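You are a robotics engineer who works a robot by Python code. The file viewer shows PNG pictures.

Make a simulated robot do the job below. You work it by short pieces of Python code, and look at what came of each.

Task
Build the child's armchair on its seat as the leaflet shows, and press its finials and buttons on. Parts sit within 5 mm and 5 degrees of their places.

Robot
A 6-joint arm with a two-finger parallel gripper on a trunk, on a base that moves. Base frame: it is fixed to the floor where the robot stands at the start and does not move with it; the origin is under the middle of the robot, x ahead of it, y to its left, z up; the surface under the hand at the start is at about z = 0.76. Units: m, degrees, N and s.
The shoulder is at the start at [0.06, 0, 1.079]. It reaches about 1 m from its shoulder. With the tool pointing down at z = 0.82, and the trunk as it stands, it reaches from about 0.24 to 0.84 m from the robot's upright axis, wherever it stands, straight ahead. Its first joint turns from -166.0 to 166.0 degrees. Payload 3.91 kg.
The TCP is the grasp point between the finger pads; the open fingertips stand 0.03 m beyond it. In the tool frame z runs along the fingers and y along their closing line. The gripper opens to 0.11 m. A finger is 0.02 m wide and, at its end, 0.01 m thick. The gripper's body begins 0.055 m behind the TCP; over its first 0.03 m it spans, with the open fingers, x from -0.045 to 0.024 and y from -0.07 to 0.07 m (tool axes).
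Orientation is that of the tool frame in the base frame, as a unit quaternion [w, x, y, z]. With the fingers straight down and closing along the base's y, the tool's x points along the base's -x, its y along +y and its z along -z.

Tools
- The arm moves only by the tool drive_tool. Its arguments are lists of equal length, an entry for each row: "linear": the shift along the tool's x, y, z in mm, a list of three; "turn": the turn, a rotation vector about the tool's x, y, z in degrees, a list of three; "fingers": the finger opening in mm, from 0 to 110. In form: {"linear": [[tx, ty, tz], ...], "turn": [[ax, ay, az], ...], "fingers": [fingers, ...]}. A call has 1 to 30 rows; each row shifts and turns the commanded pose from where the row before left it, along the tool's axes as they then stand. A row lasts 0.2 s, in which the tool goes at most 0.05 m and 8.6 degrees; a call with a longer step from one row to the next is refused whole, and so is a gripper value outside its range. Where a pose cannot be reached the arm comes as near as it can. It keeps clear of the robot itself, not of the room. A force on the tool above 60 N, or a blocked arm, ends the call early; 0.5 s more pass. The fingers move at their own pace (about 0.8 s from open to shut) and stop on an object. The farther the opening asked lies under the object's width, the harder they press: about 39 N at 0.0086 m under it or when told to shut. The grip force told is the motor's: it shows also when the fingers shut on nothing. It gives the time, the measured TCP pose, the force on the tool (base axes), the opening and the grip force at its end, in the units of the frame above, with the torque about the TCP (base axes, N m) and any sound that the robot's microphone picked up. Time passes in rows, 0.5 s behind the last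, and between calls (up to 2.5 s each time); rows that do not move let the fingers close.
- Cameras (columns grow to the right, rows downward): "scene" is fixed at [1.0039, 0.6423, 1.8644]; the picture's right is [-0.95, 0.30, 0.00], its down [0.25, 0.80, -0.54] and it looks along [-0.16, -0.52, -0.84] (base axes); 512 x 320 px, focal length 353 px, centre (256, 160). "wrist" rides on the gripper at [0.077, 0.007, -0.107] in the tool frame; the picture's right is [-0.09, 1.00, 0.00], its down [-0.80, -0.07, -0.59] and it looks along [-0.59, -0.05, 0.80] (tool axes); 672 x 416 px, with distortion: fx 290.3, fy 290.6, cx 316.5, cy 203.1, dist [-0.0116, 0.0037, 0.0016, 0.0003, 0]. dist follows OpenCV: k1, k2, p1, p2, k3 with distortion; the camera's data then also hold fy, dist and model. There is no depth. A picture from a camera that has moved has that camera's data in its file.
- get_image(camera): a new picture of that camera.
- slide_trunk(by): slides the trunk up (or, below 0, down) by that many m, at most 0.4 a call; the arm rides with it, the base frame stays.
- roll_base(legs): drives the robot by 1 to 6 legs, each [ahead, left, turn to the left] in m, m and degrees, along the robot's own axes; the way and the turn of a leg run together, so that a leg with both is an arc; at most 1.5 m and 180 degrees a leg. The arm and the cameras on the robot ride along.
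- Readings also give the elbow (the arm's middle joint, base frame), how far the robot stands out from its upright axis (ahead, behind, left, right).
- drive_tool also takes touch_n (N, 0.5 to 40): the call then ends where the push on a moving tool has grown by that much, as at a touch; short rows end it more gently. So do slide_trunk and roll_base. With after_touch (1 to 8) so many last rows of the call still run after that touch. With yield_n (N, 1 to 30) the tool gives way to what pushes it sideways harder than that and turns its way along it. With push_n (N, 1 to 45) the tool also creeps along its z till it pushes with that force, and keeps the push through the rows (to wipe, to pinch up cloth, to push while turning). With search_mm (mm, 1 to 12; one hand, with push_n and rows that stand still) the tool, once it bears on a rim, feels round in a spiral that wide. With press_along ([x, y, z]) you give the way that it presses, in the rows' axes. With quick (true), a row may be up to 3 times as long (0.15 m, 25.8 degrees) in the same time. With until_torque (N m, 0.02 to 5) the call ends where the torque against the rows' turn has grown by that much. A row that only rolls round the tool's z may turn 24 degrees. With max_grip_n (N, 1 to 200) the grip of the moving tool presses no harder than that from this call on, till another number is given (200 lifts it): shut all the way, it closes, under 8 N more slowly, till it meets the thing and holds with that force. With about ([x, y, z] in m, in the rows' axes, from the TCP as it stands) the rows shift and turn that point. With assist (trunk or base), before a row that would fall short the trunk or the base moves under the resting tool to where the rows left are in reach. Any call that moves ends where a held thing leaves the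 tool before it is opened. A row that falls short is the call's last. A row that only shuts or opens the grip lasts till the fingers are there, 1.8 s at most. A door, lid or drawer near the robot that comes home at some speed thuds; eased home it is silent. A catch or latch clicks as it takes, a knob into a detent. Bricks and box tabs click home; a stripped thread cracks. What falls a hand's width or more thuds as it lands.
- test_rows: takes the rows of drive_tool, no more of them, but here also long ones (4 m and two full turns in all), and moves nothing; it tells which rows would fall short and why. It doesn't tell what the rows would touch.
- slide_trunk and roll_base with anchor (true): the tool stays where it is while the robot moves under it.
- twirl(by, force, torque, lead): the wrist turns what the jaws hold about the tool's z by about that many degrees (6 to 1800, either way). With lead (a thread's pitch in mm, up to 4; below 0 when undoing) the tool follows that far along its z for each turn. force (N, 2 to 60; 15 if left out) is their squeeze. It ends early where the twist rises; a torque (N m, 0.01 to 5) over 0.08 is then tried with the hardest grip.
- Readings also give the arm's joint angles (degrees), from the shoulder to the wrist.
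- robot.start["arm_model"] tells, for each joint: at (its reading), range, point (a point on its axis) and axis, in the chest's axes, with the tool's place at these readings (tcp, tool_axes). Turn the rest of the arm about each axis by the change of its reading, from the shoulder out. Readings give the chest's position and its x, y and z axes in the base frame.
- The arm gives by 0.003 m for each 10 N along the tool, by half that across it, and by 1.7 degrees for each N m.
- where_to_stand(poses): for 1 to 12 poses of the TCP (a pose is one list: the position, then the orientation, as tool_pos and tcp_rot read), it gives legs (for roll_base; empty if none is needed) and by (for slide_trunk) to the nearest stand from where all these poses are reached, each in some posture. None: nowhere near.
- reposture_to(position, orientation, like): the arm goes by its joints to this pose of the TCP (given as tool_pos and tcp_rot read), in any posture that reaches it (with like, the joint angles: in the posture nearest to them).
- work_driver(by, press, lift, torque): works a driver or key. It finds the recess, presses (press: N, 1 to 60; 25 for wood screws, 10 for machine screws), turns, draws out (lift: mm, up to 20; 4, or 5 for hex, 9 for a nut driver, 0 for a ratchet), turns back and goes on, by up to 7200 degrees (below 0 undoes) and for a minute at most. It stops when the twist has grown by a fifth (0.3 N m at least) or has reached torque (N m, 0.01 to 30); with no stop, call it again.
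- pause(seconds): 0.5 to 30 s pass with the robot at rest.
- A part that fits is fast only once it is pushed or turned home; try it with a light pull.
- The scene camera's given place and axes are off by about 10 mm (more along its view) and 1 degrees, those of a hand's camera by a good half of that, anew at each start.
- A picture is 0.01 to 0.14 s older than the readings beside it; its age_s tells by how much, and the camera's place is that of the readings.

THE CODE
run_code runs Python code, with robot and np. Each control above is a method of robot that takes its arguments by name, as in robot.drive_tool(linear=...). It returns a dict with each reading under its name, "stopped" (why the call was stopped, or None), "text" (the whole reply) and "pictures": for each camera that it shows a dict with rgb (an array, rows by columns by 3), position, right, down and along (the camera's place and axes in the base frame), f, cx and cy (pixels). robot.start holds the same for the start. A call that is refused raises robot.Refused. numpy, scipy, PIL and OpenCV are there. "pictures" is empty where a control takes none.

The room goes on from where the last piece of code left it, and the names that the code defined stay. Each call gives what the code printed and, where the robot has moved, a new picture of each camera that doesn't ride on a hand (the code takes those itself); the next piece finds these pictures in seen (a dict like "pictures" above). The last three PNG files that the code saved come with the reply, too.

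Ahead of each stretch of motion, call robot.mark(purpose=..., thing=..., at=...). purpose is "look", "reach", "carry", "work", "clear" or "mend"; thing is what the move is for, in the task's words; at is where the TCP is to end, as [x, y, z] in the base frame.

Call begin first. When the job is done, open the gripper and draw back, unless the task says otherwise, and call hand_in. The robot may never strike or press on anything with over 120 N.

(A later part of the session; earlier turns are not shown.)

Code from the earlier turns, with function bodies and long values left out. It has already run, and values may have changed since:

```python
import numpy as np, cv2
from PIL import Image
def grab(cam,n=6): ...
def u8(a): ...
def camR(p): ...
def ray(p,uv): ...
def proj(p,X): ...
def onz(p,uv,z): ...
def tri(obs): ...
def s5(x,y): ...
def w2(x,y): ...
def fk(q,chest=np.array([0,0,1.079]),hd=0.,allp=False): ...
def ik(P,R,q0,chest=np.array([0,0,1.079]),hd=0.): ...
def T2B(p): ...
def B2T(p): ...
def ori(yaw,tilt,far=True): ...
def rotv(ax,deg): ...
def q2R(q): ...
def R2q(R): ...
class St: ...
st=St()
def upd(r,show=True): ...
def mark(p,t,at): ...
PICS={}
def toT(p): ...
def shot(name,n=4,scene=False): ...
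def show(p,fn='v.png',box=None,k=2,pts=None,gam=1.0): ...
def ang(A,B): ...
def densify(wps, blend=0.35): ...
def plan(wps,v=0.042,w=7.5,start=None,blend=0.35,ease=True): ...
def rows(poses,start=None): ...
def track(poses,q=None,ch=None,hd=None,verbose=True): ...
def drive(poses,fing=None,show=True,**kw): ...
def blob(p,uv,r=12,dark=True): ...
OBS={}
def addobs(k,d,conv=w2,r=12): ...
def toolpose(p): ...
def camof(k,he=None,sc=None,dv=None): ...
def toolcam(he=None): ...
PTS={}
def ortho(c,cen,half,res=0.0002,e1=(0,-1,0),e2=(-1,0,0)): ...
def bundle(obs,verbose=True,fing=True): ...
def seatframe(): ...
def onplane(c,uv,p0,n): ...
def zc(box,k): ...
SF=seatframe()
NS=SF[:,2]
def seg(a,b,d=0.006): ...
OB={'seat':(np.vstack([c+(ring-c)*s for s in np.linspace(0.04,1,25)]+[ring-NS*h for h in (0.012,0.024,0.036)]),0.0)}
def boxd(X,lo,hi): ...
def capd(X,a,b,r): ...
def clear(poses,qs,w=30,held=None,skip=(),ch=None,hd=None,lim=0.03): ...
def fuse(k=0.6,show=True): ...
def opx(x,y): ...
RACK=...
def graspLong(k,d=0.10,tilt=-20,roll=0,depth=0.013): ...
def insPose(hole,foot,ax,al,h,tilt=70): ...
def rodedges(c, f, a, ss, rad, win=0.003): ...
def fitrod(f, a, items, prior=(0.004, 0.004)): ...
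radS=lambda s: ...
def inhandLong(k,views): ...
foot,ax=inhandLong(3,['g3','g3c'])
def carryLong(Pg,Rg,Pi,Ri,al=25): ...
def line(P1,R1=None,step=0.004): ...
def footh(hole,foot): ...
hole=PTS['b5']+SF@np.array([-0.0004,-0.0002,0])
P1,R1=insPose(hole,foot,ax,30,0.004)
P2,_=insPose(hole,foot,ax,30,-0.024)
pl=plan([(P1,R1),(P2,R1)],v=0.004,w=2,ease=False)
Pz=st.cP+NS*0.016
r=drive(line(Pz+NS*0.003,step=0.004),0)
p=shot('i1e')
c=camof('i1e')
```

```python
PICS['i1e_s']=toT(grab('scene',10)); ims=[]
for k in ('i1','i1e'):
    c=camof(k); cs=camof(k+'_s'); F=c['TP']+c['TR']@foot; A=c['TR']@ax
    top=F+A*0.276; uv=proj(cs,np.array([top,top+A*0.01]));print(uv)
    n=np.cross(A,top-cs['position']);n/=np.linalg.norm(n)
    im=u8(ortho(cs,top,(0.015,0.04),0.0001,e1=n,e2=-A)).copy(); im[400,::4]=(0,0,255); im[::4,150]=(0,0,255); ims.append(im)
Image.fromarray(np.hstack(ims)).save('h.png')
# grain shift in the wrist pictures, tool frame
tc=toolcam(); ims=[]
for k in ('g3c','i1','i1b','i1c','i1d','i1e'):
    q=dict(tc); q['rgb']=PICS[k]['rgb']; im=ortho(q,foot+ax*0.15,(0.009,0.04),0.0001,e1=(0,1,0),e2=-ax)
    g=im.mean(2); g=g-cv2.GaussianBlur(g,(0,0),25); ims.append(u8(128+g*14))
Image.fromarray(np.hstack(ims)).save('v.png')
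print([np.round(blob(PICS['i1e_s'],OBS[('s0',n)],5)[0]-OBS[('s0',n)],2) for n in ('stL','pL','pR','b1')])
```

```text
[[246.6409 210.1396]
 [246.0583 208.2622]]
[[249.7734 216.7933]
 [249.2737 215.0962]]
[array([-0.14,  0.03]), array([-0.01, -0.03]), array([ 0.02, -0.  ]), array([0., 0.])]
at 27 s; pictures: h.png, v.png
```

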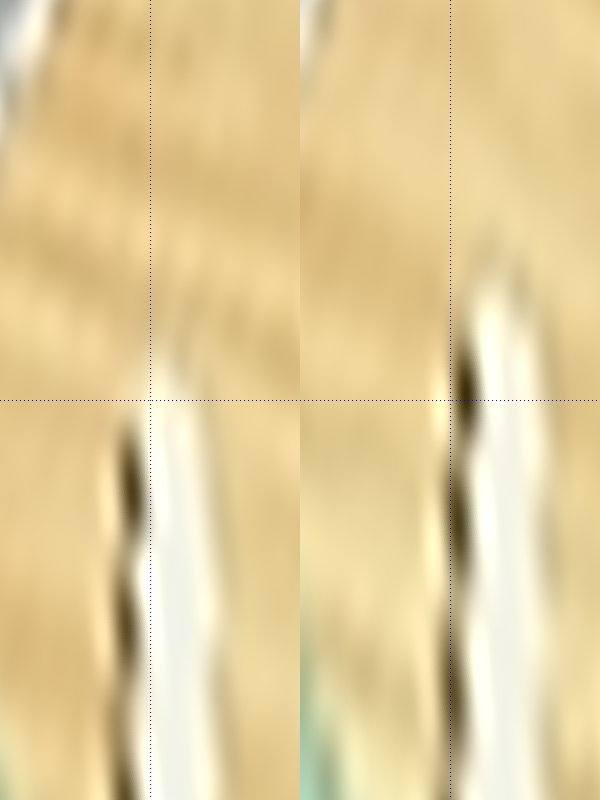

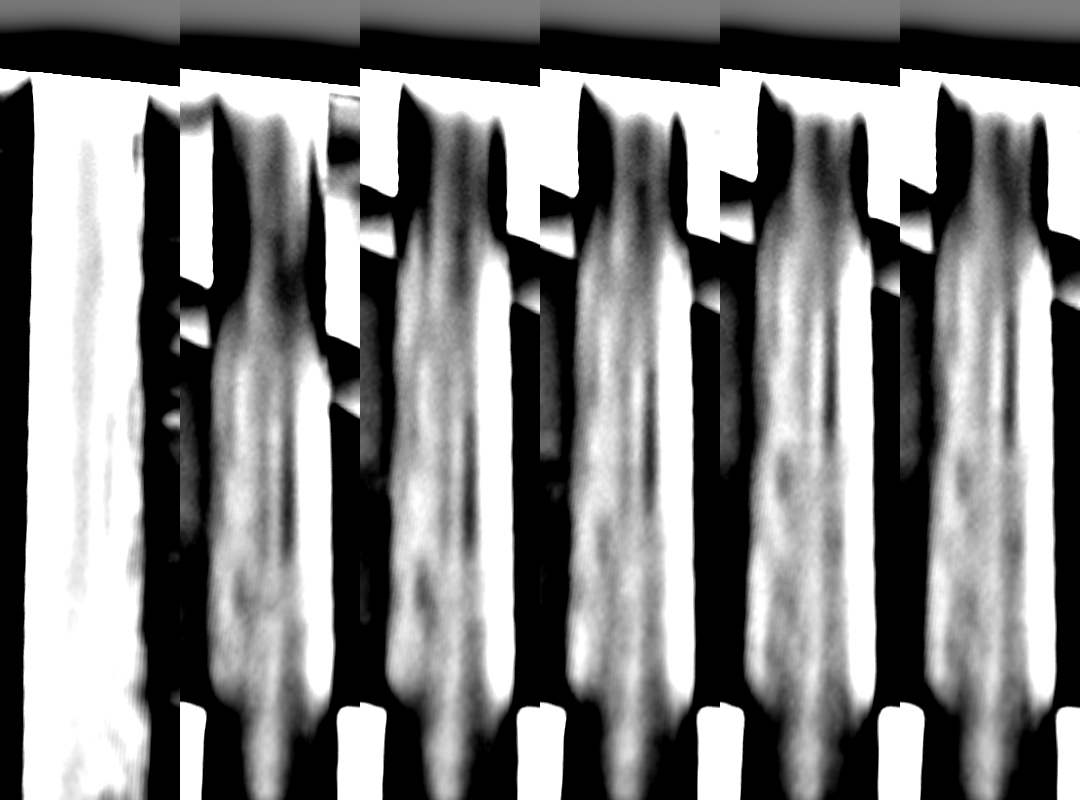

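```python
foot=foot+ax*0.0102
mark('work','back spindle',st.cP-NS*0.01)
r=drive(line(st.cP-NS*0.0105,step=0.004),0,touch_n=5); print(footh(hole,foot), SF.T@st.F)
def addRod(name,hole,L,r): OB[name]=(seg(hole,hole+NS*L),r)
```

```text
t 28.2 stop None P [0.9558 0.1758 1.0099] z [ 0.773  0.472 -0.424] w 12.4 grip 39.6 F [1.3 0.7 1.6] T [ 0.13 -0.01  0.01] q [-5.2 56.9 58.4 84.8 23.8 87. ]
    ["joints allow a turn about the tool's z of: [80.0, -260.0]"]
    off cmd mm [0.4 0.1 2.1] deg [ 0.09 -0.19 -0.08]
[  0.5   0.3 -22.1] [1.1825 0.6489 1.7294]
at 28 s; pictures: scene
```

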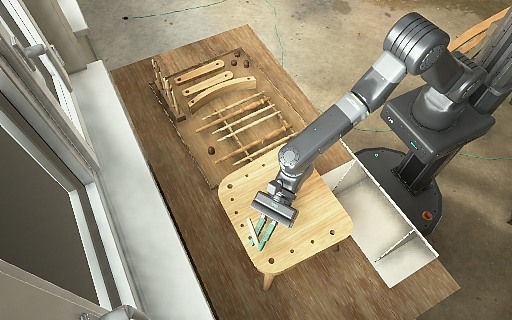

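```python
addRod('b5',PTS['b5'],0.255,0.006)
def backLong(Pg,Rg,al=30):
    P,R=st.cP,st.cR
    return [(P-R[:,2]*0.055,R),(np.array([P[0]-0.10,(P[1]-0.1)*0.55-0.03,1.07]),SF@ori(al+2,62)),(np.array([0.79,min(Pg[1]*0.5-0.08,-0.19),1.02]),ori(al*0.7,25)),(Pg-Rg[:,2]*0.07,Rg),(Pg,Rg)]
def release(w,thing):
    mark('clear',thing,st.cP-st.cR[:,2]*0.055); drive([(st.cP,st.cR)],w,show=False)
Pg,Rg,_,_=graspLong(4,0.095)
pl=plan(backLong(Pg,Rg)); qs,_=track(pl); clear(pl,qs,27)
release(27,'back spindle'); p=shot('r1')
mark('reach','back spindle',Pg)
drive(pl,27); fuse()
p=shot('g4',4,True); c=camof('g4'); f,t=RACK[4]
a=show(p,None,box=(170,0,470,300),k=2,pts=proj(c,seg(f,t,0.02))); b=show(PICS['r1'],None,box=(170,0,470,300),k=2)
cs=camof('g4_s'); d=show(cs,None,box=(215,190,290,265),k=8,pts=proj(cs,PTS['b5']+NS*np.array([0,.1,.2,.254])[:,None]))
Image.fromarray(np.hstack([a,b,d])).save('v.png')
```

```text
rows 21 ikerr 0.0 maxstep [3. 4. 4. 8. 6. 6.] min [-5. 42. 49. -9. 24. 82.] max [ 23.  74.  72.  88.  78. 158.] end [ 23.  74.  51.  -9.  73. 158.]
  near: {'fing-b5': (7, 0), 'fing-table': (15, 20)}
t 34.3 stop None P [ 0.7107 -0.2959  0.8095] z [-0.343 -0.019 -0.939] w 27.3 grip 0.2 F [0.3 0.1 0.9] T [ 0.01 -0.01  0.04] q [ 22.9  73.9  51.5  -9.1  72.8 158.2]
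    ["joints allow a turn about the tool's z of: [10.0, -330.0]"]
    off cmd mm [ 0.3  0.5 -0.9] deg [-0.09  0.09  0.06]
    fused-cmd mm [ 1.1  0.7 -0.8] deg [-0.06  0.02 -0.  ]
at 34 s; pictures: scene, v.png
```

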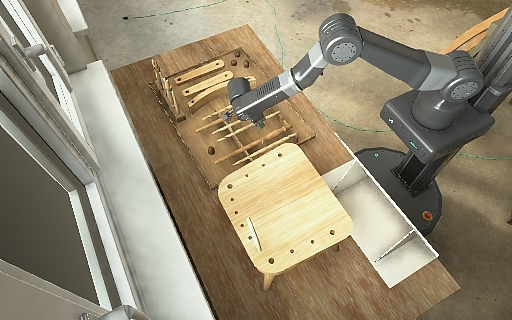

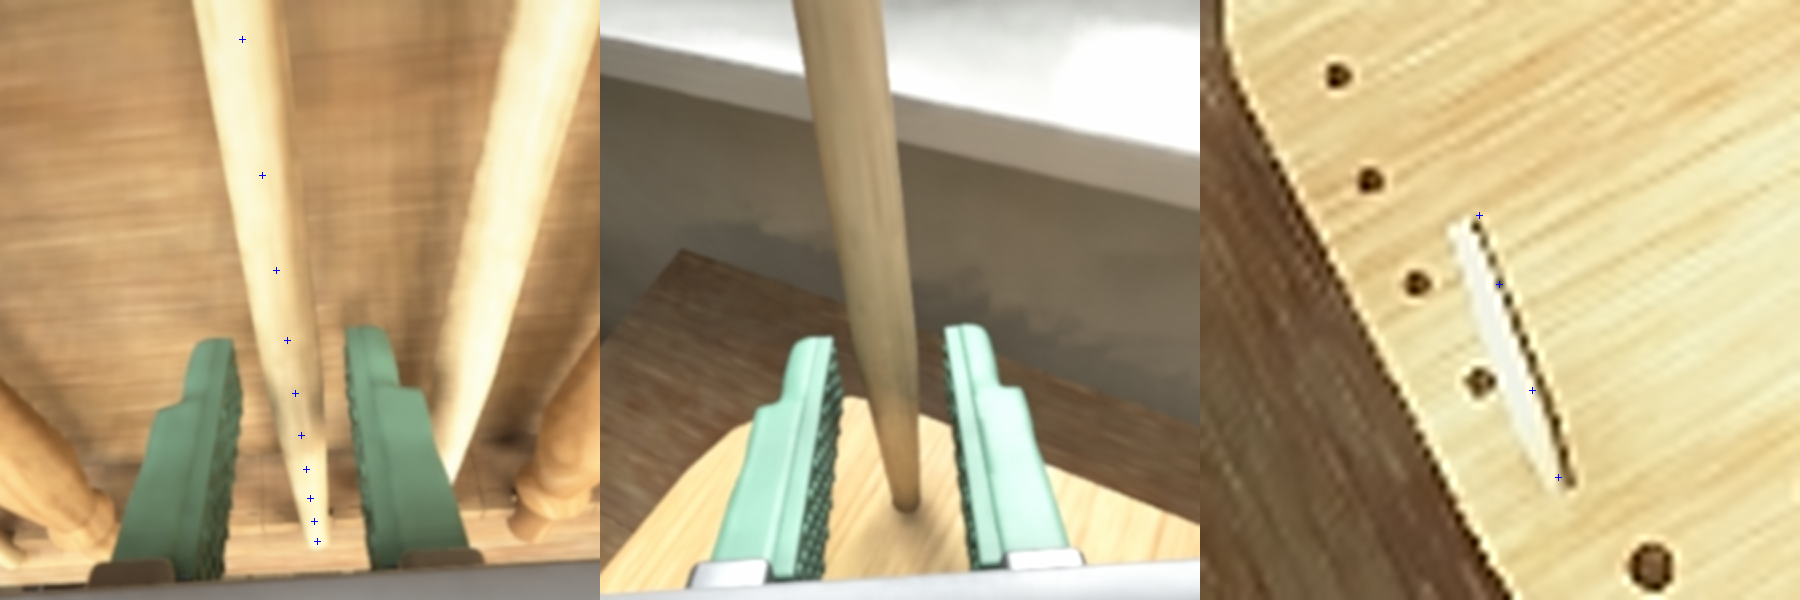

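```python
def pickcarry(k,hn,al,L,r,thing,h=0.012):
    global foot,ax
    mark('reach',thing,st.cP); drive([(st.cP,st.cR)],0,show=False); print('grip',st.w,st.r['finger_force'])
    shot(f'g{k}c'); foot,ax=inhandLong(k,[f'g{k}',f'g{k}c']); fuse(show=False)
    Pi,Ri=insPose(PTS[hn],foot,ax,al,h)
    pl=plan(carryLong(st.cP,st.cR,Pi,Ri,al)); qs,e=track(pl); clear(pl,qs,12,[(foot,foot+ax*L,r)])
    assert e<1
    mark('carry',thing,Pi); drive(pl,0); fuse()
    p=shot('i'+hn,4,True); c=camof('i'+hn); F=c['TP']+c['TR']@foot; A=c['TR']@ax
    print('foot vs hole',(SF.T@(F-PTS[hn])*1000).round(1))
    a=show(p,None,box=(280,210,380,300),k=8,pts=proj(c,np.vstack([F,PTS[hn],F+A*0.05])))
    cs=camof('i'+hn+'_s'); u=proj(cs,PTS[hn])[0].round(); b=show(cs,None,box=(u[0]-40,u[1]-65,u[0]+40,u[1]+25),k=8,pts=proj(cs,np.vstack([F,PTS[hn],F+A*0.2,F+A*L])))
    Image.fromarray(np.hstack([a,b])).save('v.png')
pickcarry(4,'b4',28,0.276,0.006,'back spindle')
```

```text
grip 12.5 38.6
inhand raw [-0.0904  0.      0.0455] [ 0.9395 -0.     -0.3427]
rows 21 ikerr 0.0 maxstep [4. 5. 3. 8. 5. 7.] min [-3. 42. 51. -9. 24. 95.] max [ 25.  74.  69.  74.  76. 158.] end [-3. 54. 56. 74. 24. 99.]
  near: {'fing-table': (29, 0), 'held0-seat': (6, 20), 'fing-b5': (18, 19)}
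t 40.4 stop None P [0.9698 0.1339 1.0522] z [ 0.787  0.445 -0.426] w 12.5 grip 38.9 F [-0.6  0.3 -0.6] T [ 0.01  0.04 -0.03] q [-3.  54.  56.4 74.2 24.9 98.4]
    ["joints allow a turn about the tool's z of: [70.0, -270.0]"]
    off cmd mm [-0.5 -1.9  1.1] deg [0.08 0.13 0.01]
    fused-cmd mm [-1.2 -1.4  1.7] deg [0.11 0.06 0.  ]
foot vs hole [-1.5 -1.2 13.6]
at 40 s; pictures: scene, v.png
```

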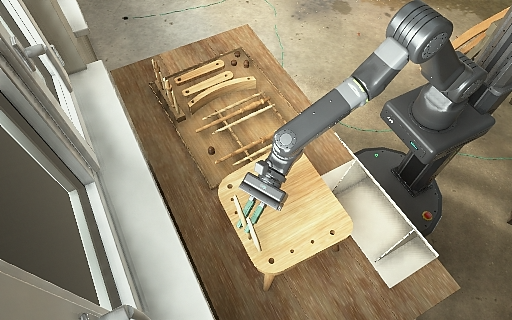

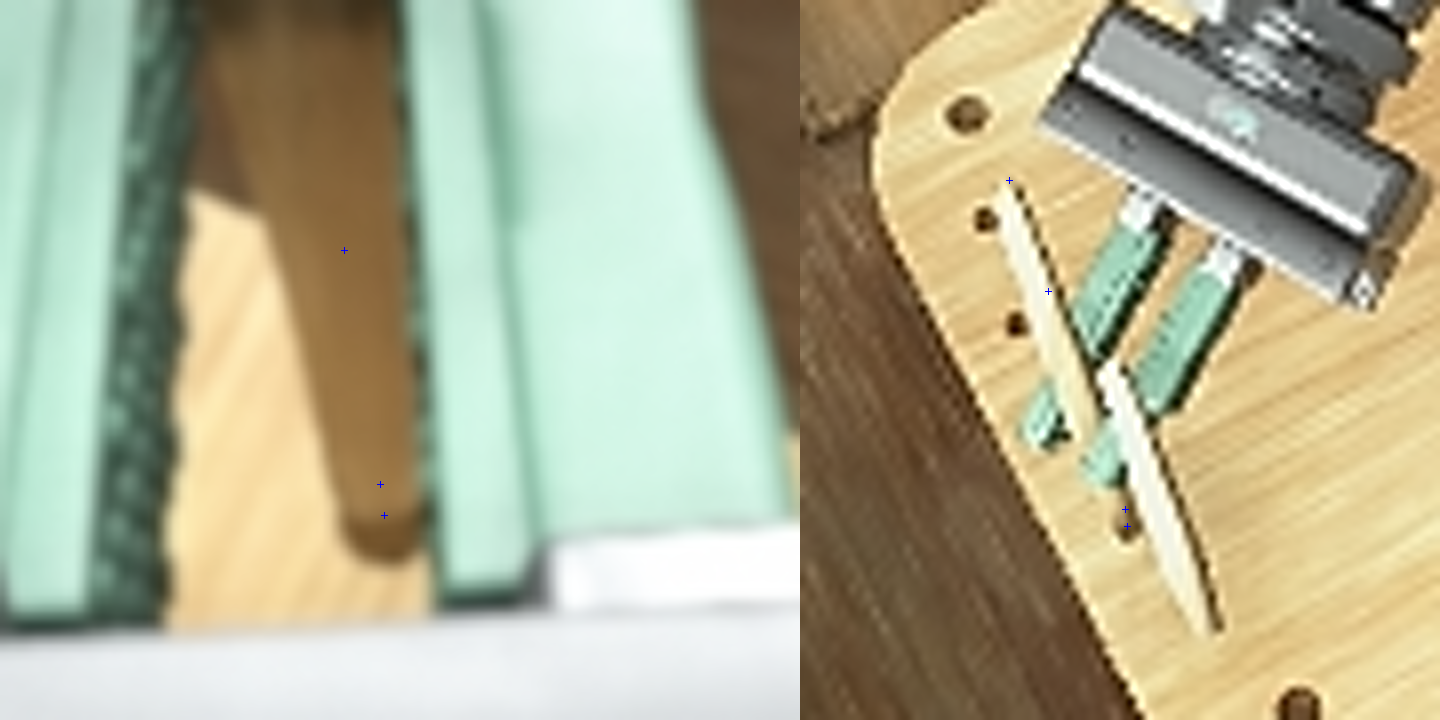

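```python
def anchor(k):
    c=camof(k); st.cP=c['TP'].copy(); st.cR=c['TR'].copy()
def insert(hn,al,depth,thing,off=(0,0),tilt=70,tn=7,key=None):
    anchor(key or 'i'+hn); hole=PTS[hn]+SF@np.array([off[0],off[1],0])/1000
    P1,R1=insPose(hole,foot,ax,al,0.005,tilt); P2,_=insPose(hole,foot,ax,al,-depth-0.005,tilt)
    mark('work',thing,P2+NS*0.005)
    r=drive(plan([(P1,R1),(P2,R1)],v=0.0045,w=2,ease=False),0,touch_n=tn); h=footh(hole,foot); print('foot',h,'F',(SF.T@st.F).round(1))
    return abs(h[2]+depth*1000)<3.0
def togo(k,d,w,thing,prev,al=30,roll=0,wr=27):
    Pg,Rg,_,_=graspLong(k,d,roll=roll)
    pl=plan(backLong(Pg,Rg,al)); qs,e=track(pl); clear(pl,qs,w); assert e<1
    release(wr,prev); shot('r'+str(k))
    mark('reach',thing,Pg); drive(pl,[wr]*4+[w]*(len(pl)-4)); fuse()
    p=shot(f'g{k}',4,True); c=camof(f'g{k}'); f,t=RACK[k]
    a=show(p,None,box=(170,0,470,300),k=2,pts=proj(c,seg(f,t,0.02))); b=show(PICS['r'+str(k)],None,box=(170,0,470,300),k=2)
    cs=camof(f'g{k}_s'); d=show(cs,None,box=(195,150,295,250),k=6,pts=proj(cs,np.array([PTS[n]+NS*.254 for n in ('b1','b2','b3','b4','b5')])))
    Image.fromarray(np.hstack([a,b,d])).save('g.png')
ok=insert('b4',28,0.022,'back spindle')
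if ok:
    addRod('b4',PTS['b4'],0.255,0.006); togo(5,0.095,27,'back spindle','back spindle',28)
```

```text
t 42.0 stop stopped in row 5: the force on the tool changed by as much as was asked; the commanded pose now lies on the row's line, as far along as the tool got P [0.9694 0.1365 1.041 ] z [ 0.789  0.447 -0.422] w 12.5 grip 39.1 F [-0.7 -0.8 -0.6] T [ 0.01 -0.03  0.01] q [-2.8 55.  56.5 77.1 24.8 95.3]
    ["joints allow a turn about the tool's z of: [70.0, -270.0]", "stopped in row 5: the force on the tool changed by as much as was asked; the commanded pose now lies on the row's line, as far along as the tool got"]
foot [0.3 1.1 1.9] F [-0.6 -0.8 -0.7]
at 42 s; pictures: scene
```

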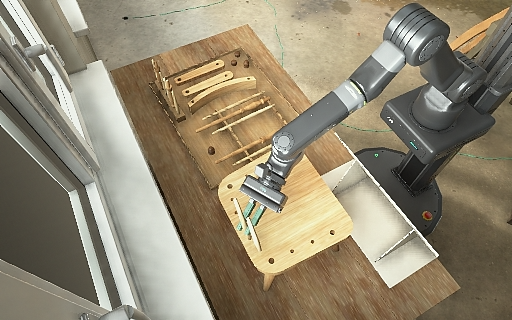

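```python
p=shot('ib4b'); c=camof('ib4b'); F=c['TP']+c['TR']@foot; A=c['TR']@ax
print((SF.T@(F-PTS['b4'])*1000).round(1))
def circ(c0,n,r,m=24):
    e1=np.cross(n,[0.1,1,0.2]);e1/=np.linalg.norm(e1);e2=np.cross(n,e1);t=np.linspace(0,2*np.pi,m,endpoint=False); return c0+r*(np.cos(t)[:,None]*e1+np.sin(t)[:,None]*e2)
a=show(p,None,box=(305,250,345,290),k=20,pts=proj(c,circ(PTS['b4'],NS,0.0046)))
c0=camof('ib4'); b=show(PICS['ib4'],None,box=(305,250,345,290),k=20,pts=proj(c0,circ(PTS['b4'],NS,0.0046)))
Image.fromarray(np.hstack([a,b])).save('v.png')
```

```text
[0.5 1.1 2. ]
at 42 s; pictures: v.png
```

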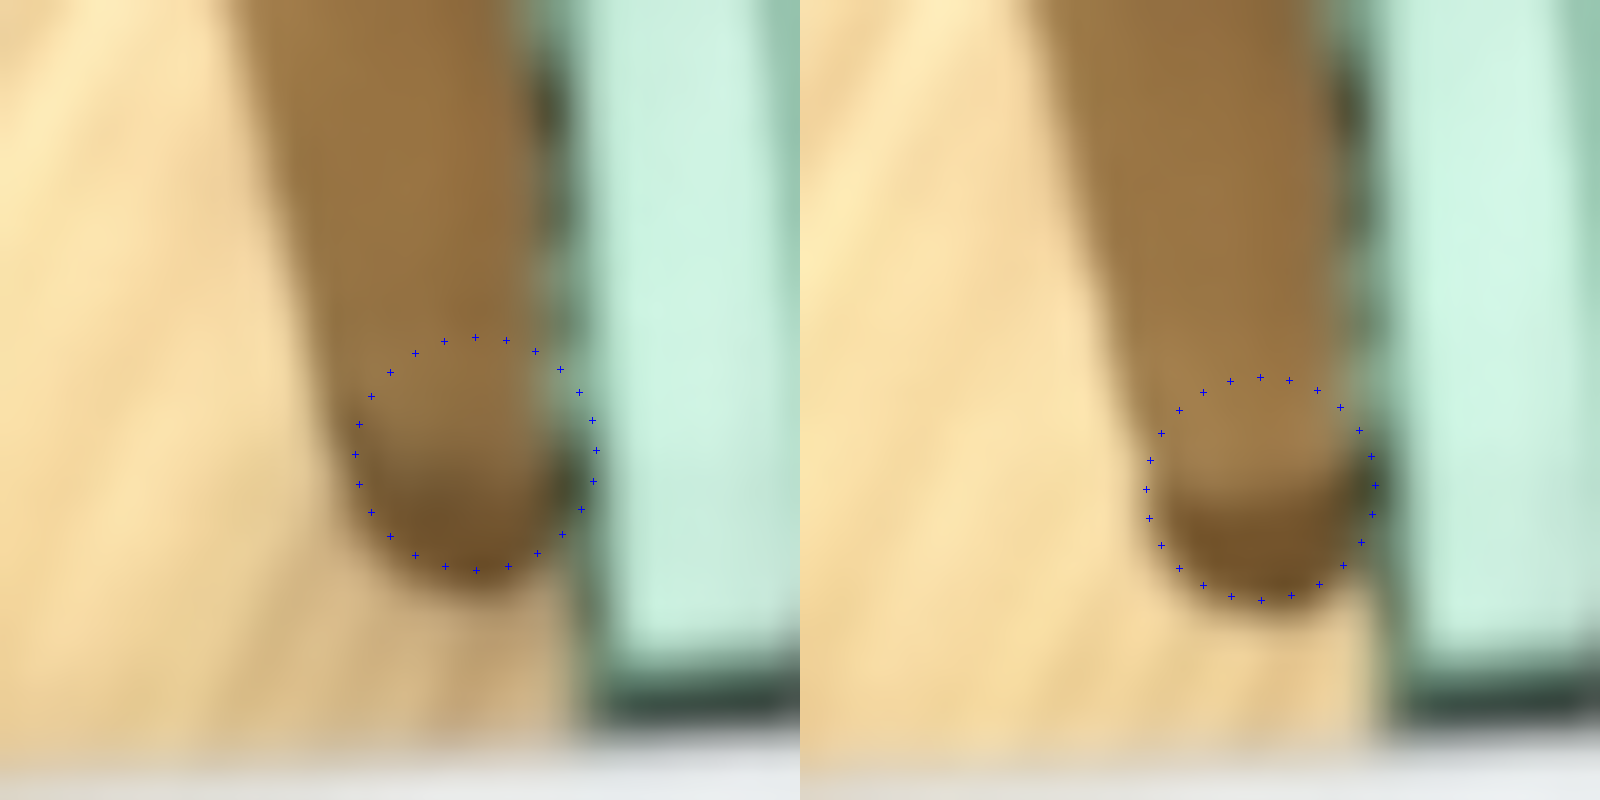

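```python
anchor('ib4b')
P1=st.cP+SF@np.array([-0.0011,-0.0012,0.0005]); P2=P1-NS*0.029
mark('mend','back spindle',P2+NS*0.005)
pl=[(P1,st.cR)]+plan([(P2,st.cR)],v=0.004,w=2,ease=False,start=(P1,st.cR))
r=drive(pl,0,touch_n=7); print(footh(PTS['b4'],foot),(SF.T@st.F).round(1))
```

```text
t 44.2 stop None P [0.9653 0.1331 1.0162] z [ 0.789  0.443 -0.426] w 12.5 grip 39.0 F [ 0.4 -0.1  4.1] T [-0.01  0.   -0.03] q [-2.3 56.9 57.3 81.9 24.7 89.5]
    ["joints allow a turn about the tool's z of: [80.0, -260.0]"]
    off cmd mm [-0.1 -2.4  3.4] deg [-0.14  0.23 -0.08]
[ -1.5  -2.8 -23.2] [-0.  -0.1  4.1]
at 44 s; pictures: scene
```

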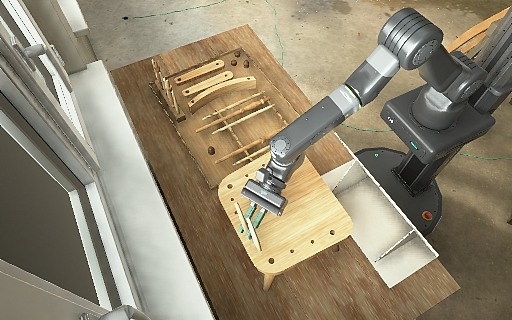

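```python
def plan(wps,v=0.042,w=7.5,start=None,blend=0.35,ease=True):
    s0=start if start is not None else (st.cP,st.cR)
    wps=[s0]+[(np.array(p,float),r) for p,r in wps]
    d,lerp=densify(wps,blend)
    c=np.r_[0,np.cumsum([max(np.linalg.norm(b[0]-a[0])/v,ang(a[1],b[1])/w,1e-9) for a,b in zip(d[:-1],d[1:])])]
    L=c[-1]
    if ease:
        n=4
        while True:
            sp=np.ones(n)
            for i,f in enumerate((0.35,0.7)): sp[i]=min(sp[i],f)
            for i,f in enumerate((0.05,0.2,0.45,0.75)): sp[-1-i]=min(sp[-1-i],f)
            if sp.sum()>=L: break
            n+=1
    else: n=max(int(np.ceil(L)),1); sp=np.ones(n)
    s=np.cumsum(sp)/sp.sum()*L
    out=[]
    for x in s:
        i=min(max(np.searchsorted(c,x),1),len(c)-1); out.append(lerp(d[i-1],d[i],np.clip((x-c[i-1])/(c[i]-c[i-1]),0,1)))
    return out
fuse.__defaults__=(0.35,True)
addRod('b4',PTS['b4'],0.255,0.006); togo(5,0.095,27,'back spindle','back spindle',28)
BIAS=SF@np.array([-0.0006,-0.0003,0])
for n in ('b1','b2','b3'): PTS[n+'_']=PTS[n]; PTS[n]=PTS[n]+BIAS
pickcarry(5,'b3',26,0.276,0.006,'back spindle')
```

```text
rows 22 ikerr 0.0 maxstep [3. 5. 5. 8. 6. 6.] min [ -2.  43.  41. -10.  25.  83.] max [ 26.  77.  70.  87.  82. 155.] end [ 26.  77.  45. -10.  76. 155.]
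  near: {'fing-b5': (13, 0), 'fing-b4': (7, 0), 'fing-table': (15, 21)}
t 50.8 stop None P [ 0.7125 -0.3373  0.8128] z [-0.343 -0.018 -0.939] w 27.4 grip 0.1 F [0.1 0.6 0.8] T [0.02 0.04 0.  ] q [ 26.   76.2  45.6 -10.   75.9 155.2]
    ["joints allow a turn about the tool's z of: [10.0, -320.0]"]
    off cmd mm [-0.5 -1.2  2.4] deg [-0.17  0.07 -0.4 ]
    fused-cmd mm [-0.5 -0.7  2.3] deg [-0.17  0.01 -0.28]
grip 12.3 39.1
inhand raw [-0.0879 -0.0001  0.0475] [ 0.9395 -0.0048 -0.3426]
rows 22 ikerr 0.0 maxstep [4. 5. 4. 8. 6. 7.] min [  0.  43.  46. -10.  26.  95.] max [ 27.  76.  68.  75.  79. 155.] end [ 0. 54. 57. 75. 26. 97.]
  near: {'held0-seat': (6, 21), 'fing-b4': (17, 20)}
t 56.9 stop None P [0.9691 0.0936 1.0492] z [ 0.8    0.421 -0.428] w 12.3 grip 39.3 F [ 0.1 -0.7 -0.4] T [-0.02  0.02  0.02] q [ 0.3 53.9 57.  75.  26.2 96.6]
    ["joints allow a turn about the tool's z of: [70.0, -270.0]"]
    off cmd mm [-0.7  0.7 -0.2] deg [0.02 0.09 0.38]
    fused-cmd mm [-0.7  1.6  0.6] deg [-0.06  0.04  0.39]
foot vs hole [-0.9  1.5 12.5]
at 57 s; pictures: scene, g.png, v.png
```

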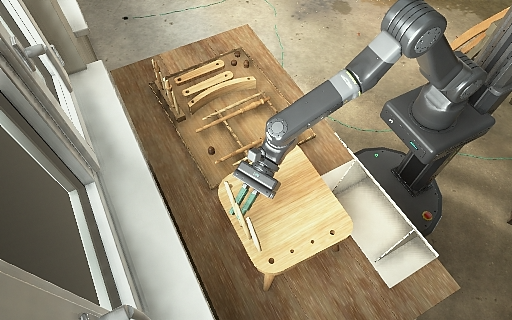

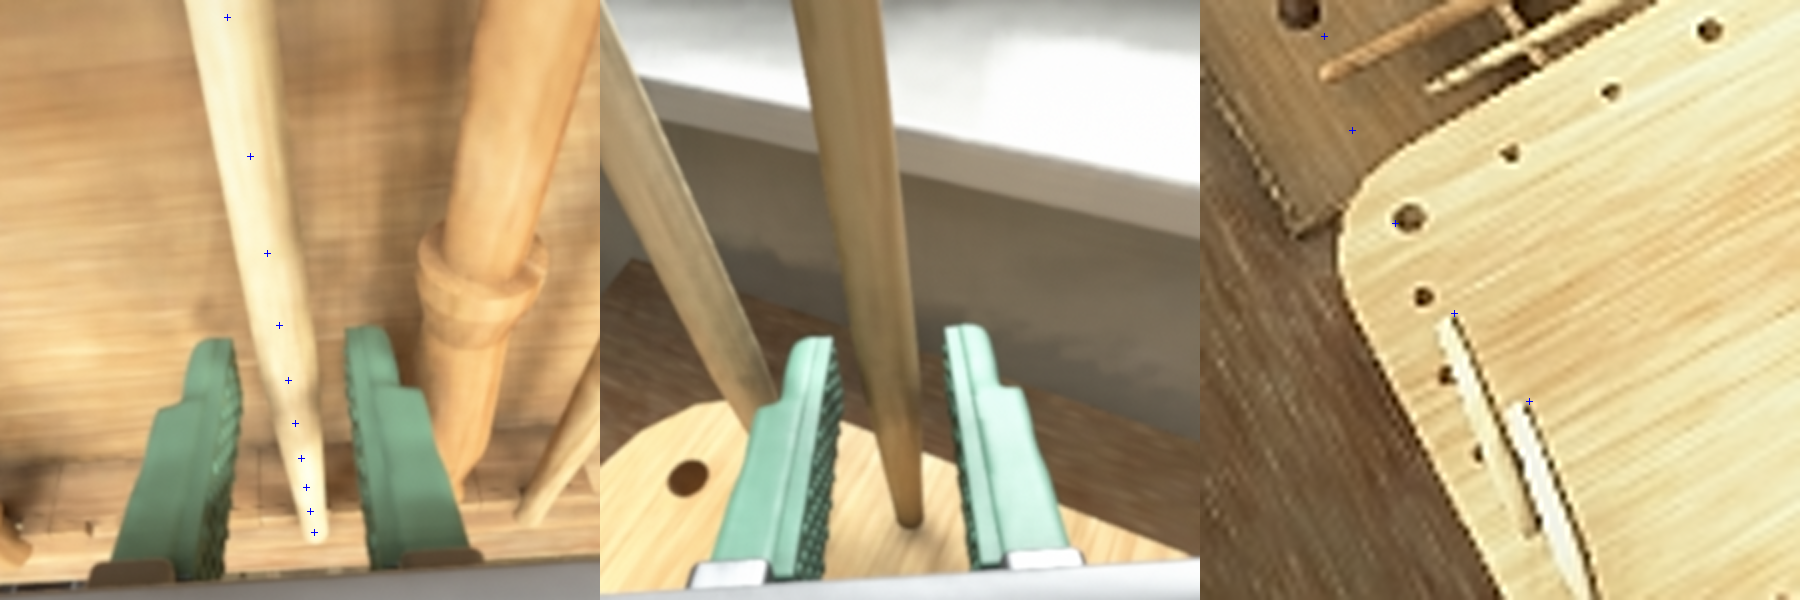

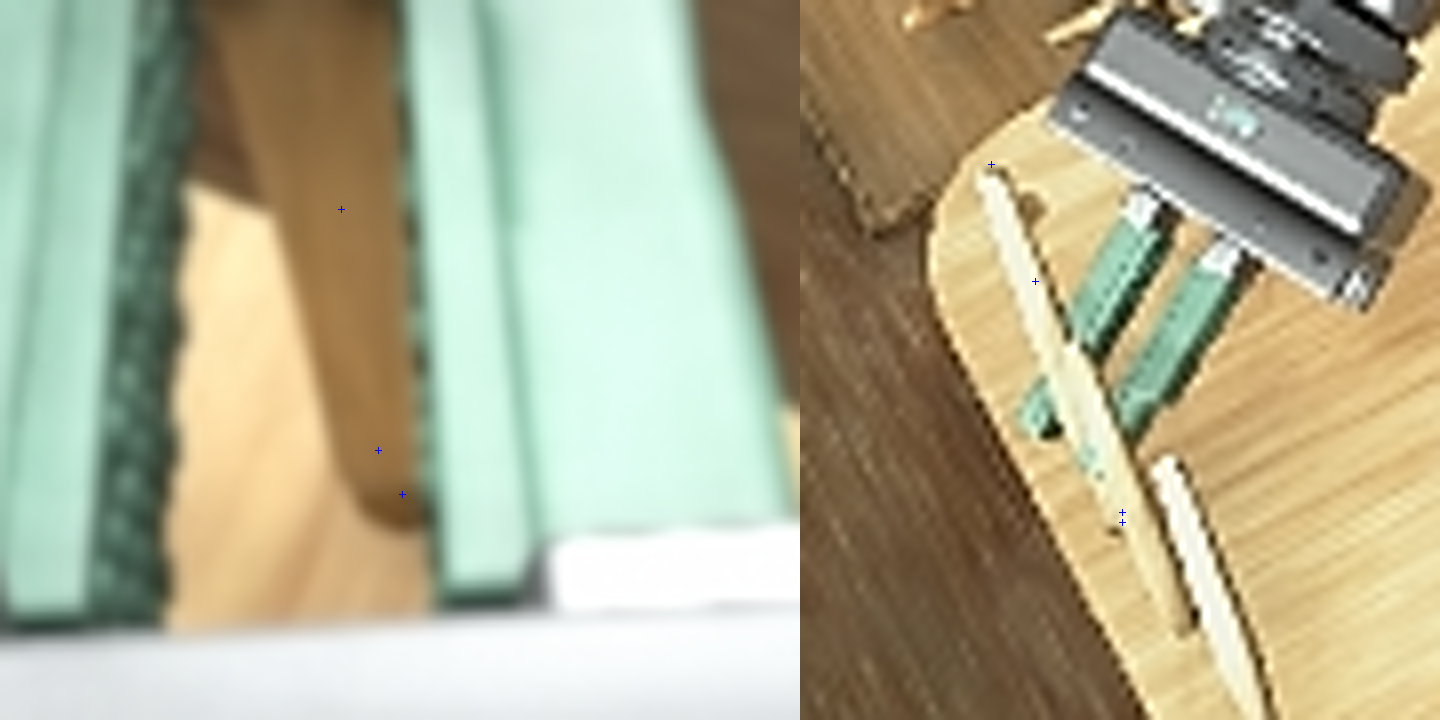

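```python
def zoomfoot(ks,fn='v.png'):
    ims=[]
    for k in ks:
        im=PICS[k]['rgb'][255:290,312:342]; im=cv2.resize(im,None,fx=12,fy=12,interpolation=cv2.INTER_CUBIC)
        lo,hi=np.percentile(im[:,:240],[0.5,70]); im=u8((im-lo)/(hi-lo)*230).copy()
        for y in range(260,290,5): im[int((y-255+.5)*12),::6]=(0,0,255)
        for x in range(315,342,5): im[::6,int((x-312+.5)*12)]=(0,0,255)
        ims.append(im)
    return np.hstack(ims)
Image.fromarray(np.vstack([zoomfoot(['i1','ib4','ib3']),zoomfoot(['g3c','g4c','g5c'])])).save('v.png')
for k,n in (('i1','b5'),('ib4','b4'),('ib3','b3_')): print(k,proj(camof(k),PTS[n]))
print(proj(toolcam(),np.array([[-0.0912,0,0.0492],[-0.0904,0,0.0455],foot])))
```

```text
i1 [[326.8201 273.6206]]
ib4 [[327.5345 273.8772]]
ib3 [[329.787  270.5242]]
[[327.049  266.9614]
 [327.1225 270.016 ]
 [326.8151 265.8463]]
at 57 s; pictures: v.png
```

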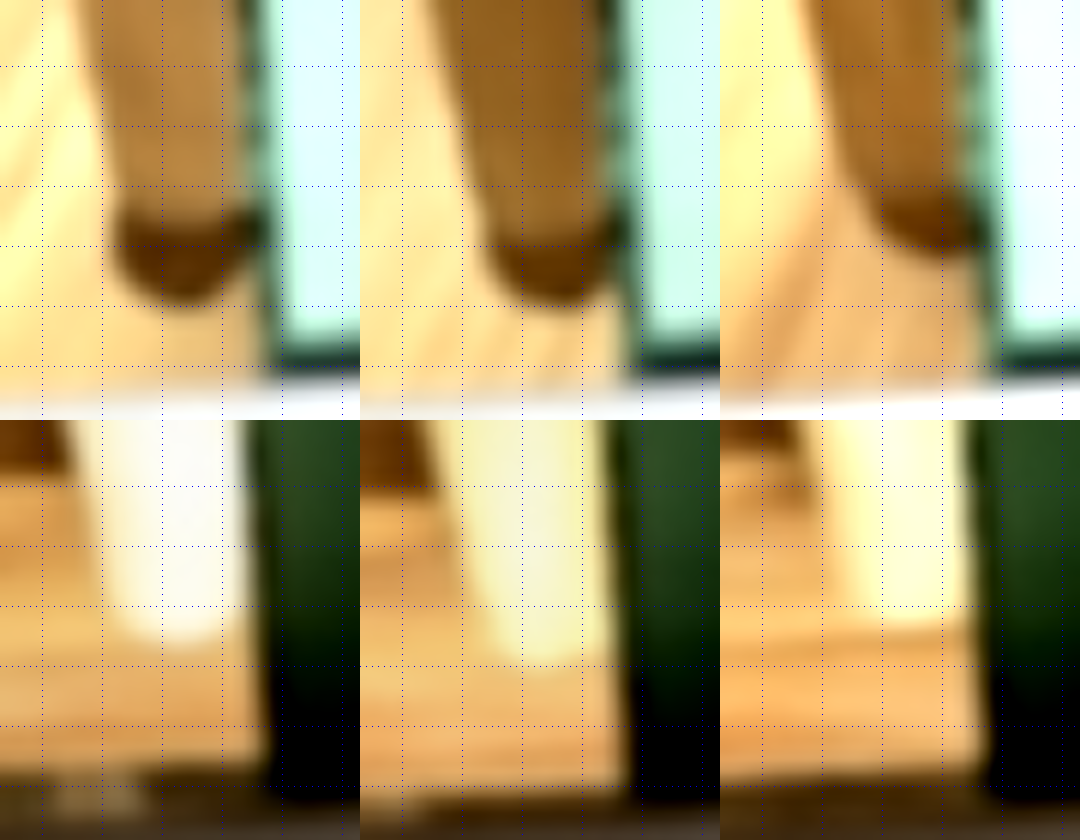

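```python
for n in ('b1','b2','b3'): PTS[n]=PTS.pop(n+'_')
anchor('ib3'); P1,R1=insPose(PTS['b3']+SF@np.array([0.0002,-0.0002,0]),foot,ax,26,0.005)
mark('work','back spindle',P1-NS*0.027)
drive(plan([(P1,R1)],v=0.01),0); p=shot('ib3b'); c=camof('ib3b'); print((SF.T@(c['TP']+c['TR']@foot-PTS['b3'])*1000).round(1),proj(c,PTS['b3']))
Image.fromarray(zoomfoot(['ib3','ib3b','ib4b'])).save('v.png')
```

```text
t 57.8 stop None P [0.9695 0.0918 1.0418] z [ 0.803  0.414 -0.429] w 12.3 grip 38.7 F [ 0.2 -0.4 -0.6] T [-0.01 -0.04  0.02] q [ 0.5 54.4 57.1 76.  25.8 95.6]
    ["joints allow a turn about the tool's z of: [70.0, -260.0]"]
    off cmd mm [-0.3 -1.2 -0.6] deg [-0.    0.16 -0.04]
[-1.1 -0.9  5.9] [[326.7602 267.0101]]
at 58 s; pictures: scene, v.png
```

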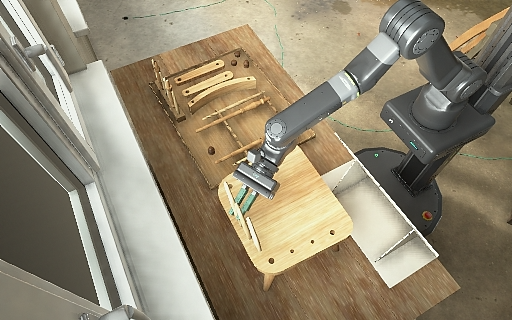

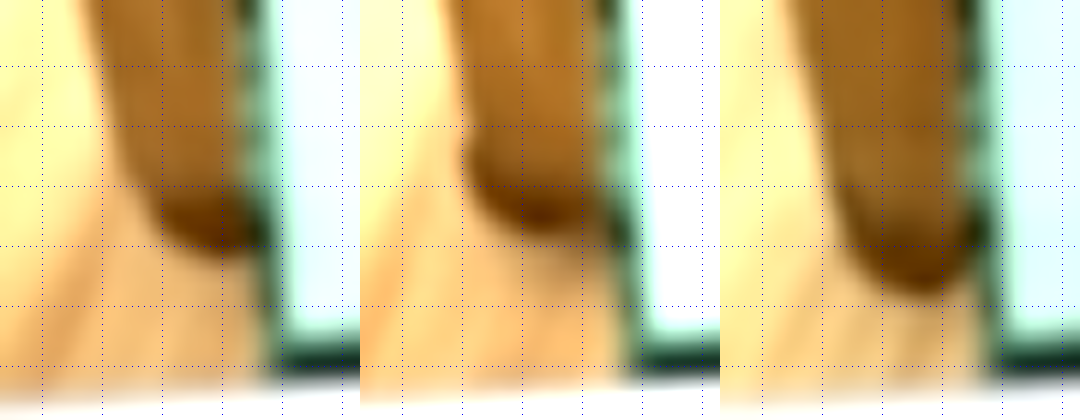

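```python
def down(hn,depth,thing,shift=(0,0),tn=7,h0=None):
    h0=(SF.T@(st.cP+st.cR@foot-PTS[hn]))[2] if h0 is None else h0
    P1=st.cP+SF@np.array([shift[0]/1000,shift[1]/1000,0])-NS*max(h0-0.005,0); P2=P1-NS*(min(h0,0.005)+depth+0.005)
    mark('work',thing,P2+NS*0.005)
    pl=(plan([(P1,st.cR)],v=0.004,ease=False)+[(P1,st.cR)] if h0>0.0065 else [])
    pl+=plan([(P2,st.cR)],v=0.0045,w=2,ease=False,start=(P1,st.cR)) 
    r=drive(pl,0,touch_n=tn); h=footh(PTS[hn],foot); print('foot',h,'F',(SF.T@st.F).round(1))
    return abs(h[2]+depth*1000)<3.5
ok=down('b3',0.022,'back spindle',(-0.1,0.3))
if ok:
    addRod('b3',PTS['b3'],0.255,0.006); togo(7,0.095,27,'back spindle','back spindle',26)
    pickcarry(7,'b2',24,0.276,0.006,'back spindle')
    Image.fromarray(zoomfoot(['g7c','ib2'])).save('v.png'); print(proj(camof('ib2'),PTS['b2']),proj(toolcam(),np.array([foot,foot-ax*0.012])))
```

```text
t 60.1 stop stopped in row 8: the force on the tool changed by as much as was asked; the commanded pose now lies on the row's line, as far along as the tool got P [0.9669 0.093  1.0147] z [ 0.805  0.409 -0.429] w 12.3 grip 38.6 F [ 0.   0.1 -1.5] T [ 0.   -0.04 -0.04] q [ 1.  56.5 57.8 82.  25.6 88.7]
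    ["joints allow a turn about the tool's z of: [80.0, -260.0]", "stopped in row 8: the force on the tool changed by as much as was asked; the commanded pose now lies on the row's line, as far along as the tool got"]
foot [ -0.1  -0.3 -22.9] F [ 0.2  0.1 -1.5]
rows 22 ikerr 0.0 maxstep [3. 6. 7. 8. 7. 5.] min [  1.  44.  25. -11.  26.  84.] max [ 31.  84.  70.  85.  91. 148.] end [ 31.  84.  29. -11.  84. 148.]
  near: {'fing-b4': (15, 0), 'fing-b3': (7, 0), 'fing-table': (15, 21)}
t 66.0 stop None P [ 0.7174 -0.4165  0.8094] z [-0.339 -0.016 -0.941] w 27.6 grip 0.0 F [-0.1 -0.1  0.4] T [-0.01 -0.01 -0.02] q [ 31.4  83.6  28.8 -11.1  84.3 148. ]
    ["joints allow a turn about the tool's z of: [20.0, -320.0]"]
    off cmd mm [ 0.1 -1.4 -1. ] deg [ 0.16 -0.17  0.03]
    fused-cmd mm [ 0.8 -1.4 -0.5] deg [ 0.19 -0.16  0.02]
grip 12.4 38.8
inhand raw [-0.09   -0.0013  0.045 ] [ 0.9403  0.0003 -0.3403]
rows 22 ikerr 0.0 maxstep [4. 6. 7. 8. 7. 6.] min [  3.  44.  29. -11.  27.  95.] max [ 31.  84.  66.  75.  87. 148.] end [ 3. 54. 57. 75. 27. 96.]
  near: {'fing-table': (29, 0), 'held0-seat': (6, 21), 'fing-b3': (15, 21), 'held0-b3': (30, 21)}
t 72.1 stop None P [0.9704 0.0536 1.051 ] z [ 0.819  0.385 -0.425] w 12.4 grip 38.5 F [ 0.5  0.5 -0.1] T [-0.   -0.02 -0.01] q [ 3.5 53.9 57.1 75.9 26.7 95.1]
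    ["joints allow a turn about the tool's z of: [70.0, -270.0]"]
    off cmd mm [0.  0.6 0.5] deg [ 0.   -0.09 -0.04]
    fused-cmd mm [0.6 1.2 0.5] deg [-0.05 -0.2  -0.06]
foot vs hole [ 0.9  1.1 12.6]
[[328.8146 277.3966]] [[327.1024 270.1312]
 [327.9546 275.6157]]
at 72 s; pictures: scene, g.png, v.png
```

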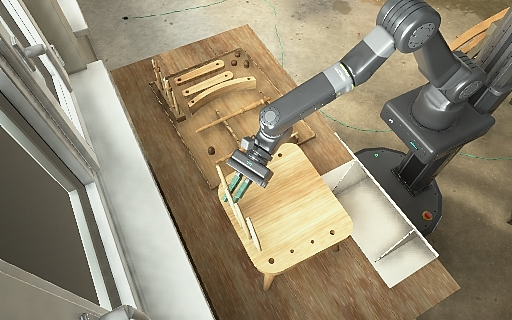

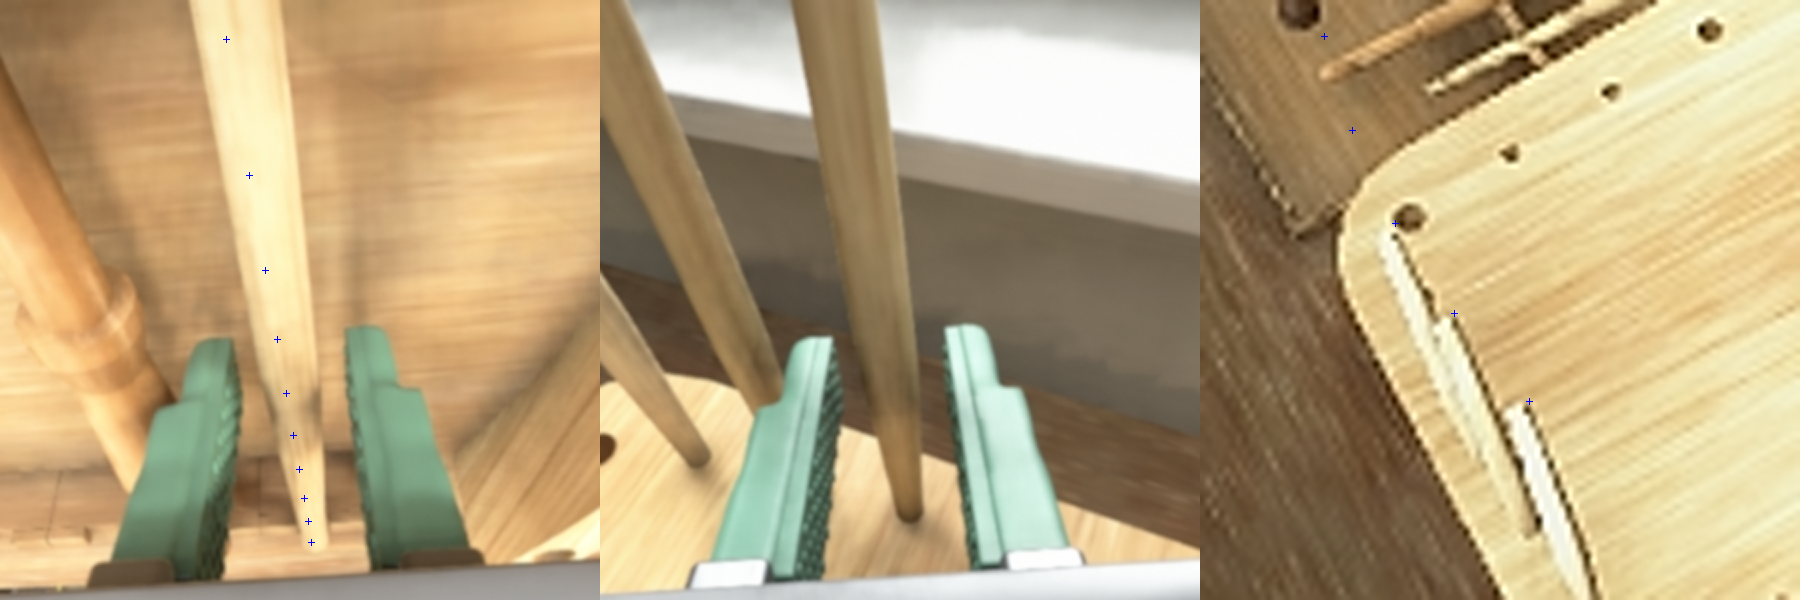

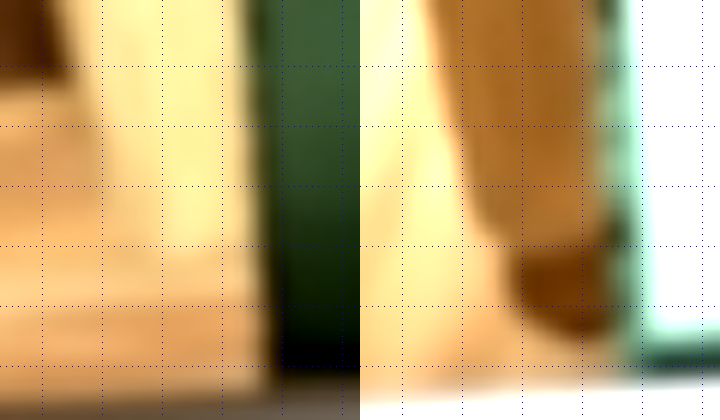

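```python
ok=down('b2',0.022,'back spindle',(-0.5,-1.2))
if ok:
    addRod('b2',PTS['b2'],0.255,0.006)
    for roll in (0,8,14):
        Pg,Rg,_,_=graspLong(1,0.095,roll=roll); print(roll,Rg[:,2])
        pl=plan(backLong(Pg,Rg,24)); qs,e=track(pl); clear(pl,qs,27,lim=0.05)
```

```text
t 75.1 stop stopped in row 11: the force on the tool changed by as much as was asked; the commanded pose now lies on the row's line, as far along as the tool got P [0.9667 0.0529 1.0157] z [ 0.821  0.383 -0.424] w 12.4 grip 39.1 F [ 0.6 -0.6  2.7] T [-0.05 -0.05  0.01] q [ 4.4 56.5 58.2 83.3 26.8 86.5]
    ["joints allow a turn about the tool's z of: [80.0, -260.0]", "stopped in row 11: the force on the tool changed by as much as was asked; the commanded pose now lies on the row's line, as far along as the tool got"]
foot [  0.2  -0.2 -22.9] F [ 0.3 -0.6  2.7]
0 [-0.3416 -0.0172 -0.9397]
rows 20 ikerr 0.0 maxstep [ 3.  4.  4. 11.  5.  9.] min [ 4. 43. 58. -6. 27. 83.] max [ 18.  69.  70.  86.  73. 167.] end [ 13.  69.  65.  -6.  66. 167.]
  near: {'fing-b3': (14, 0), 'fing-b2': (7, 0), 'body-seat': (32, 15), 'wrist-seat': (4, 19), 'fore-seat': (6, 19), 'fing-table': (15, 19)}
8 [-0.3482  0.1134 -0.9305]
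rows 20 ikerr 0.0 maxstep [ 3.  4.  4. 11.  6.  9.] min [ 4. 43. 57.  1. 27. 83.] max [ 18.  70.  70.  86.  78. 160.] end [ 15.  70.  61.   1.  71. 160.]
  near: {'fing-b3': (14, 0), 'fing-b2': (7, 0), 'body-seat': (49, 15), 'fing-table': (12, 19), 'wrist-seat': (30, 19), 'fore-seat': (32, 19)}
14 [-0.353   0.2098 -0.9118]
rows 20 ikerr 0.0 maxstep [ 3.  4.  4. 11.  6.  9.] min [ 4. 43. 53.  5. 27. 83.] max [ 18.  71.  70.  86.  82. 155.] end [ 17.  71.  58.   6.  75. 155.]
  near: {'fing-b3': (14, 0), 'fing-b2': (7, 0), 'fing-table': (11, 19)}
at 75 s; pictures: scene
```

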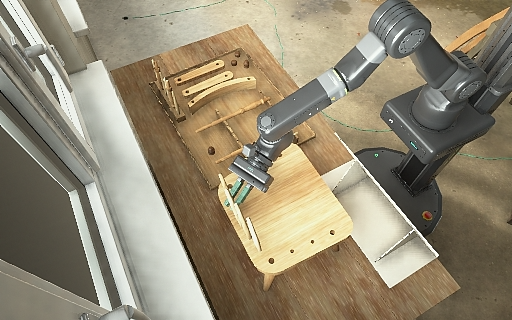

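```python
togo(1,0.095,26,'back spindle','back spindle',24,roll=10)
def carryLong(Pg,Rg,Pi,Ri,al=25):
    return [(Pg+[0.004,-0.008 if Pg[1]>-0.24 else 0,0.07],Rg),(np.array([0.78,min(Pg[1]*0.5-0.08,-0.19),1.05]),ori(al*0.85,35)),(np.array([Pi[0]-0.07,(Pi[1]-0.1)*0.6,Pi[2]+0.045]),SF@ori(al+3,68)),(Pi+NS*0.025-[0.012,0.005,0],Ri),(Pi,Ri)]
f_,a_=inhandLong(1,['g1']); Pi,Ri=insPose(PTS['b1'],f_,a_,22,0.012)
pl=plan(carryLong(st.cP,st.cR,Pi,Ri,22)); qs,e=track(pl); clear(pl,qs,12,[(f_,f_+a_*0.276,0.006)])
```

```text
rows 20 ikerr 0.0 maxstep [ 3.  4.  4. 11.  6.  9.] min [ 4. 43. 56.  2. 27. 83.] max [ 18.  70.  70.  86.  79. 158.] end [ 16.  70.  60.   3.  72. 158.]
  near: {'fing-b3': (14, 0), 'fing-b2': (7, 0), 'fing-table': (12, 19)}
t 80.5 stop None P [ 0.705  -0.1818  0.8082] z [-0.354  0.144 -0.924] w 26.2 grip 0.1 F [-0.7  0.2 -0.4] T [0.   0.01 0.  ] q [ 16.2  70.1  59.8   2.4  72.4 157.5]
    ["joints allow a turn about the tool's z of: [10.0, -330.0]"]
    off cmd mm [ 0.1 -1.9 -2. ] deg [0.04 0.21 0.3 ]
    fused-cmd mm [-0.3 -1.4 -0.7] deg [0.08 0.13 0.35]
inhand raw [-0.0889 -0.002   0.0452] [ 0.9385  0.0056 -0.3451]
rows 20 ikerr 0.0 maxstep [3. 4. 3. 9. 5. 7.] min [ 7. 41. 58.  2. 28. 95.] max [ 21.  70.  72.  76.  76. 158.] end [ 7. 53. 58. 76. 28. 95.]
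  near: {'fing-table': (26, 0), 'held0-seat': (6, 19), 'fing-b2': (14, 19)}
at 80 s; pictures: scene, g.png
```

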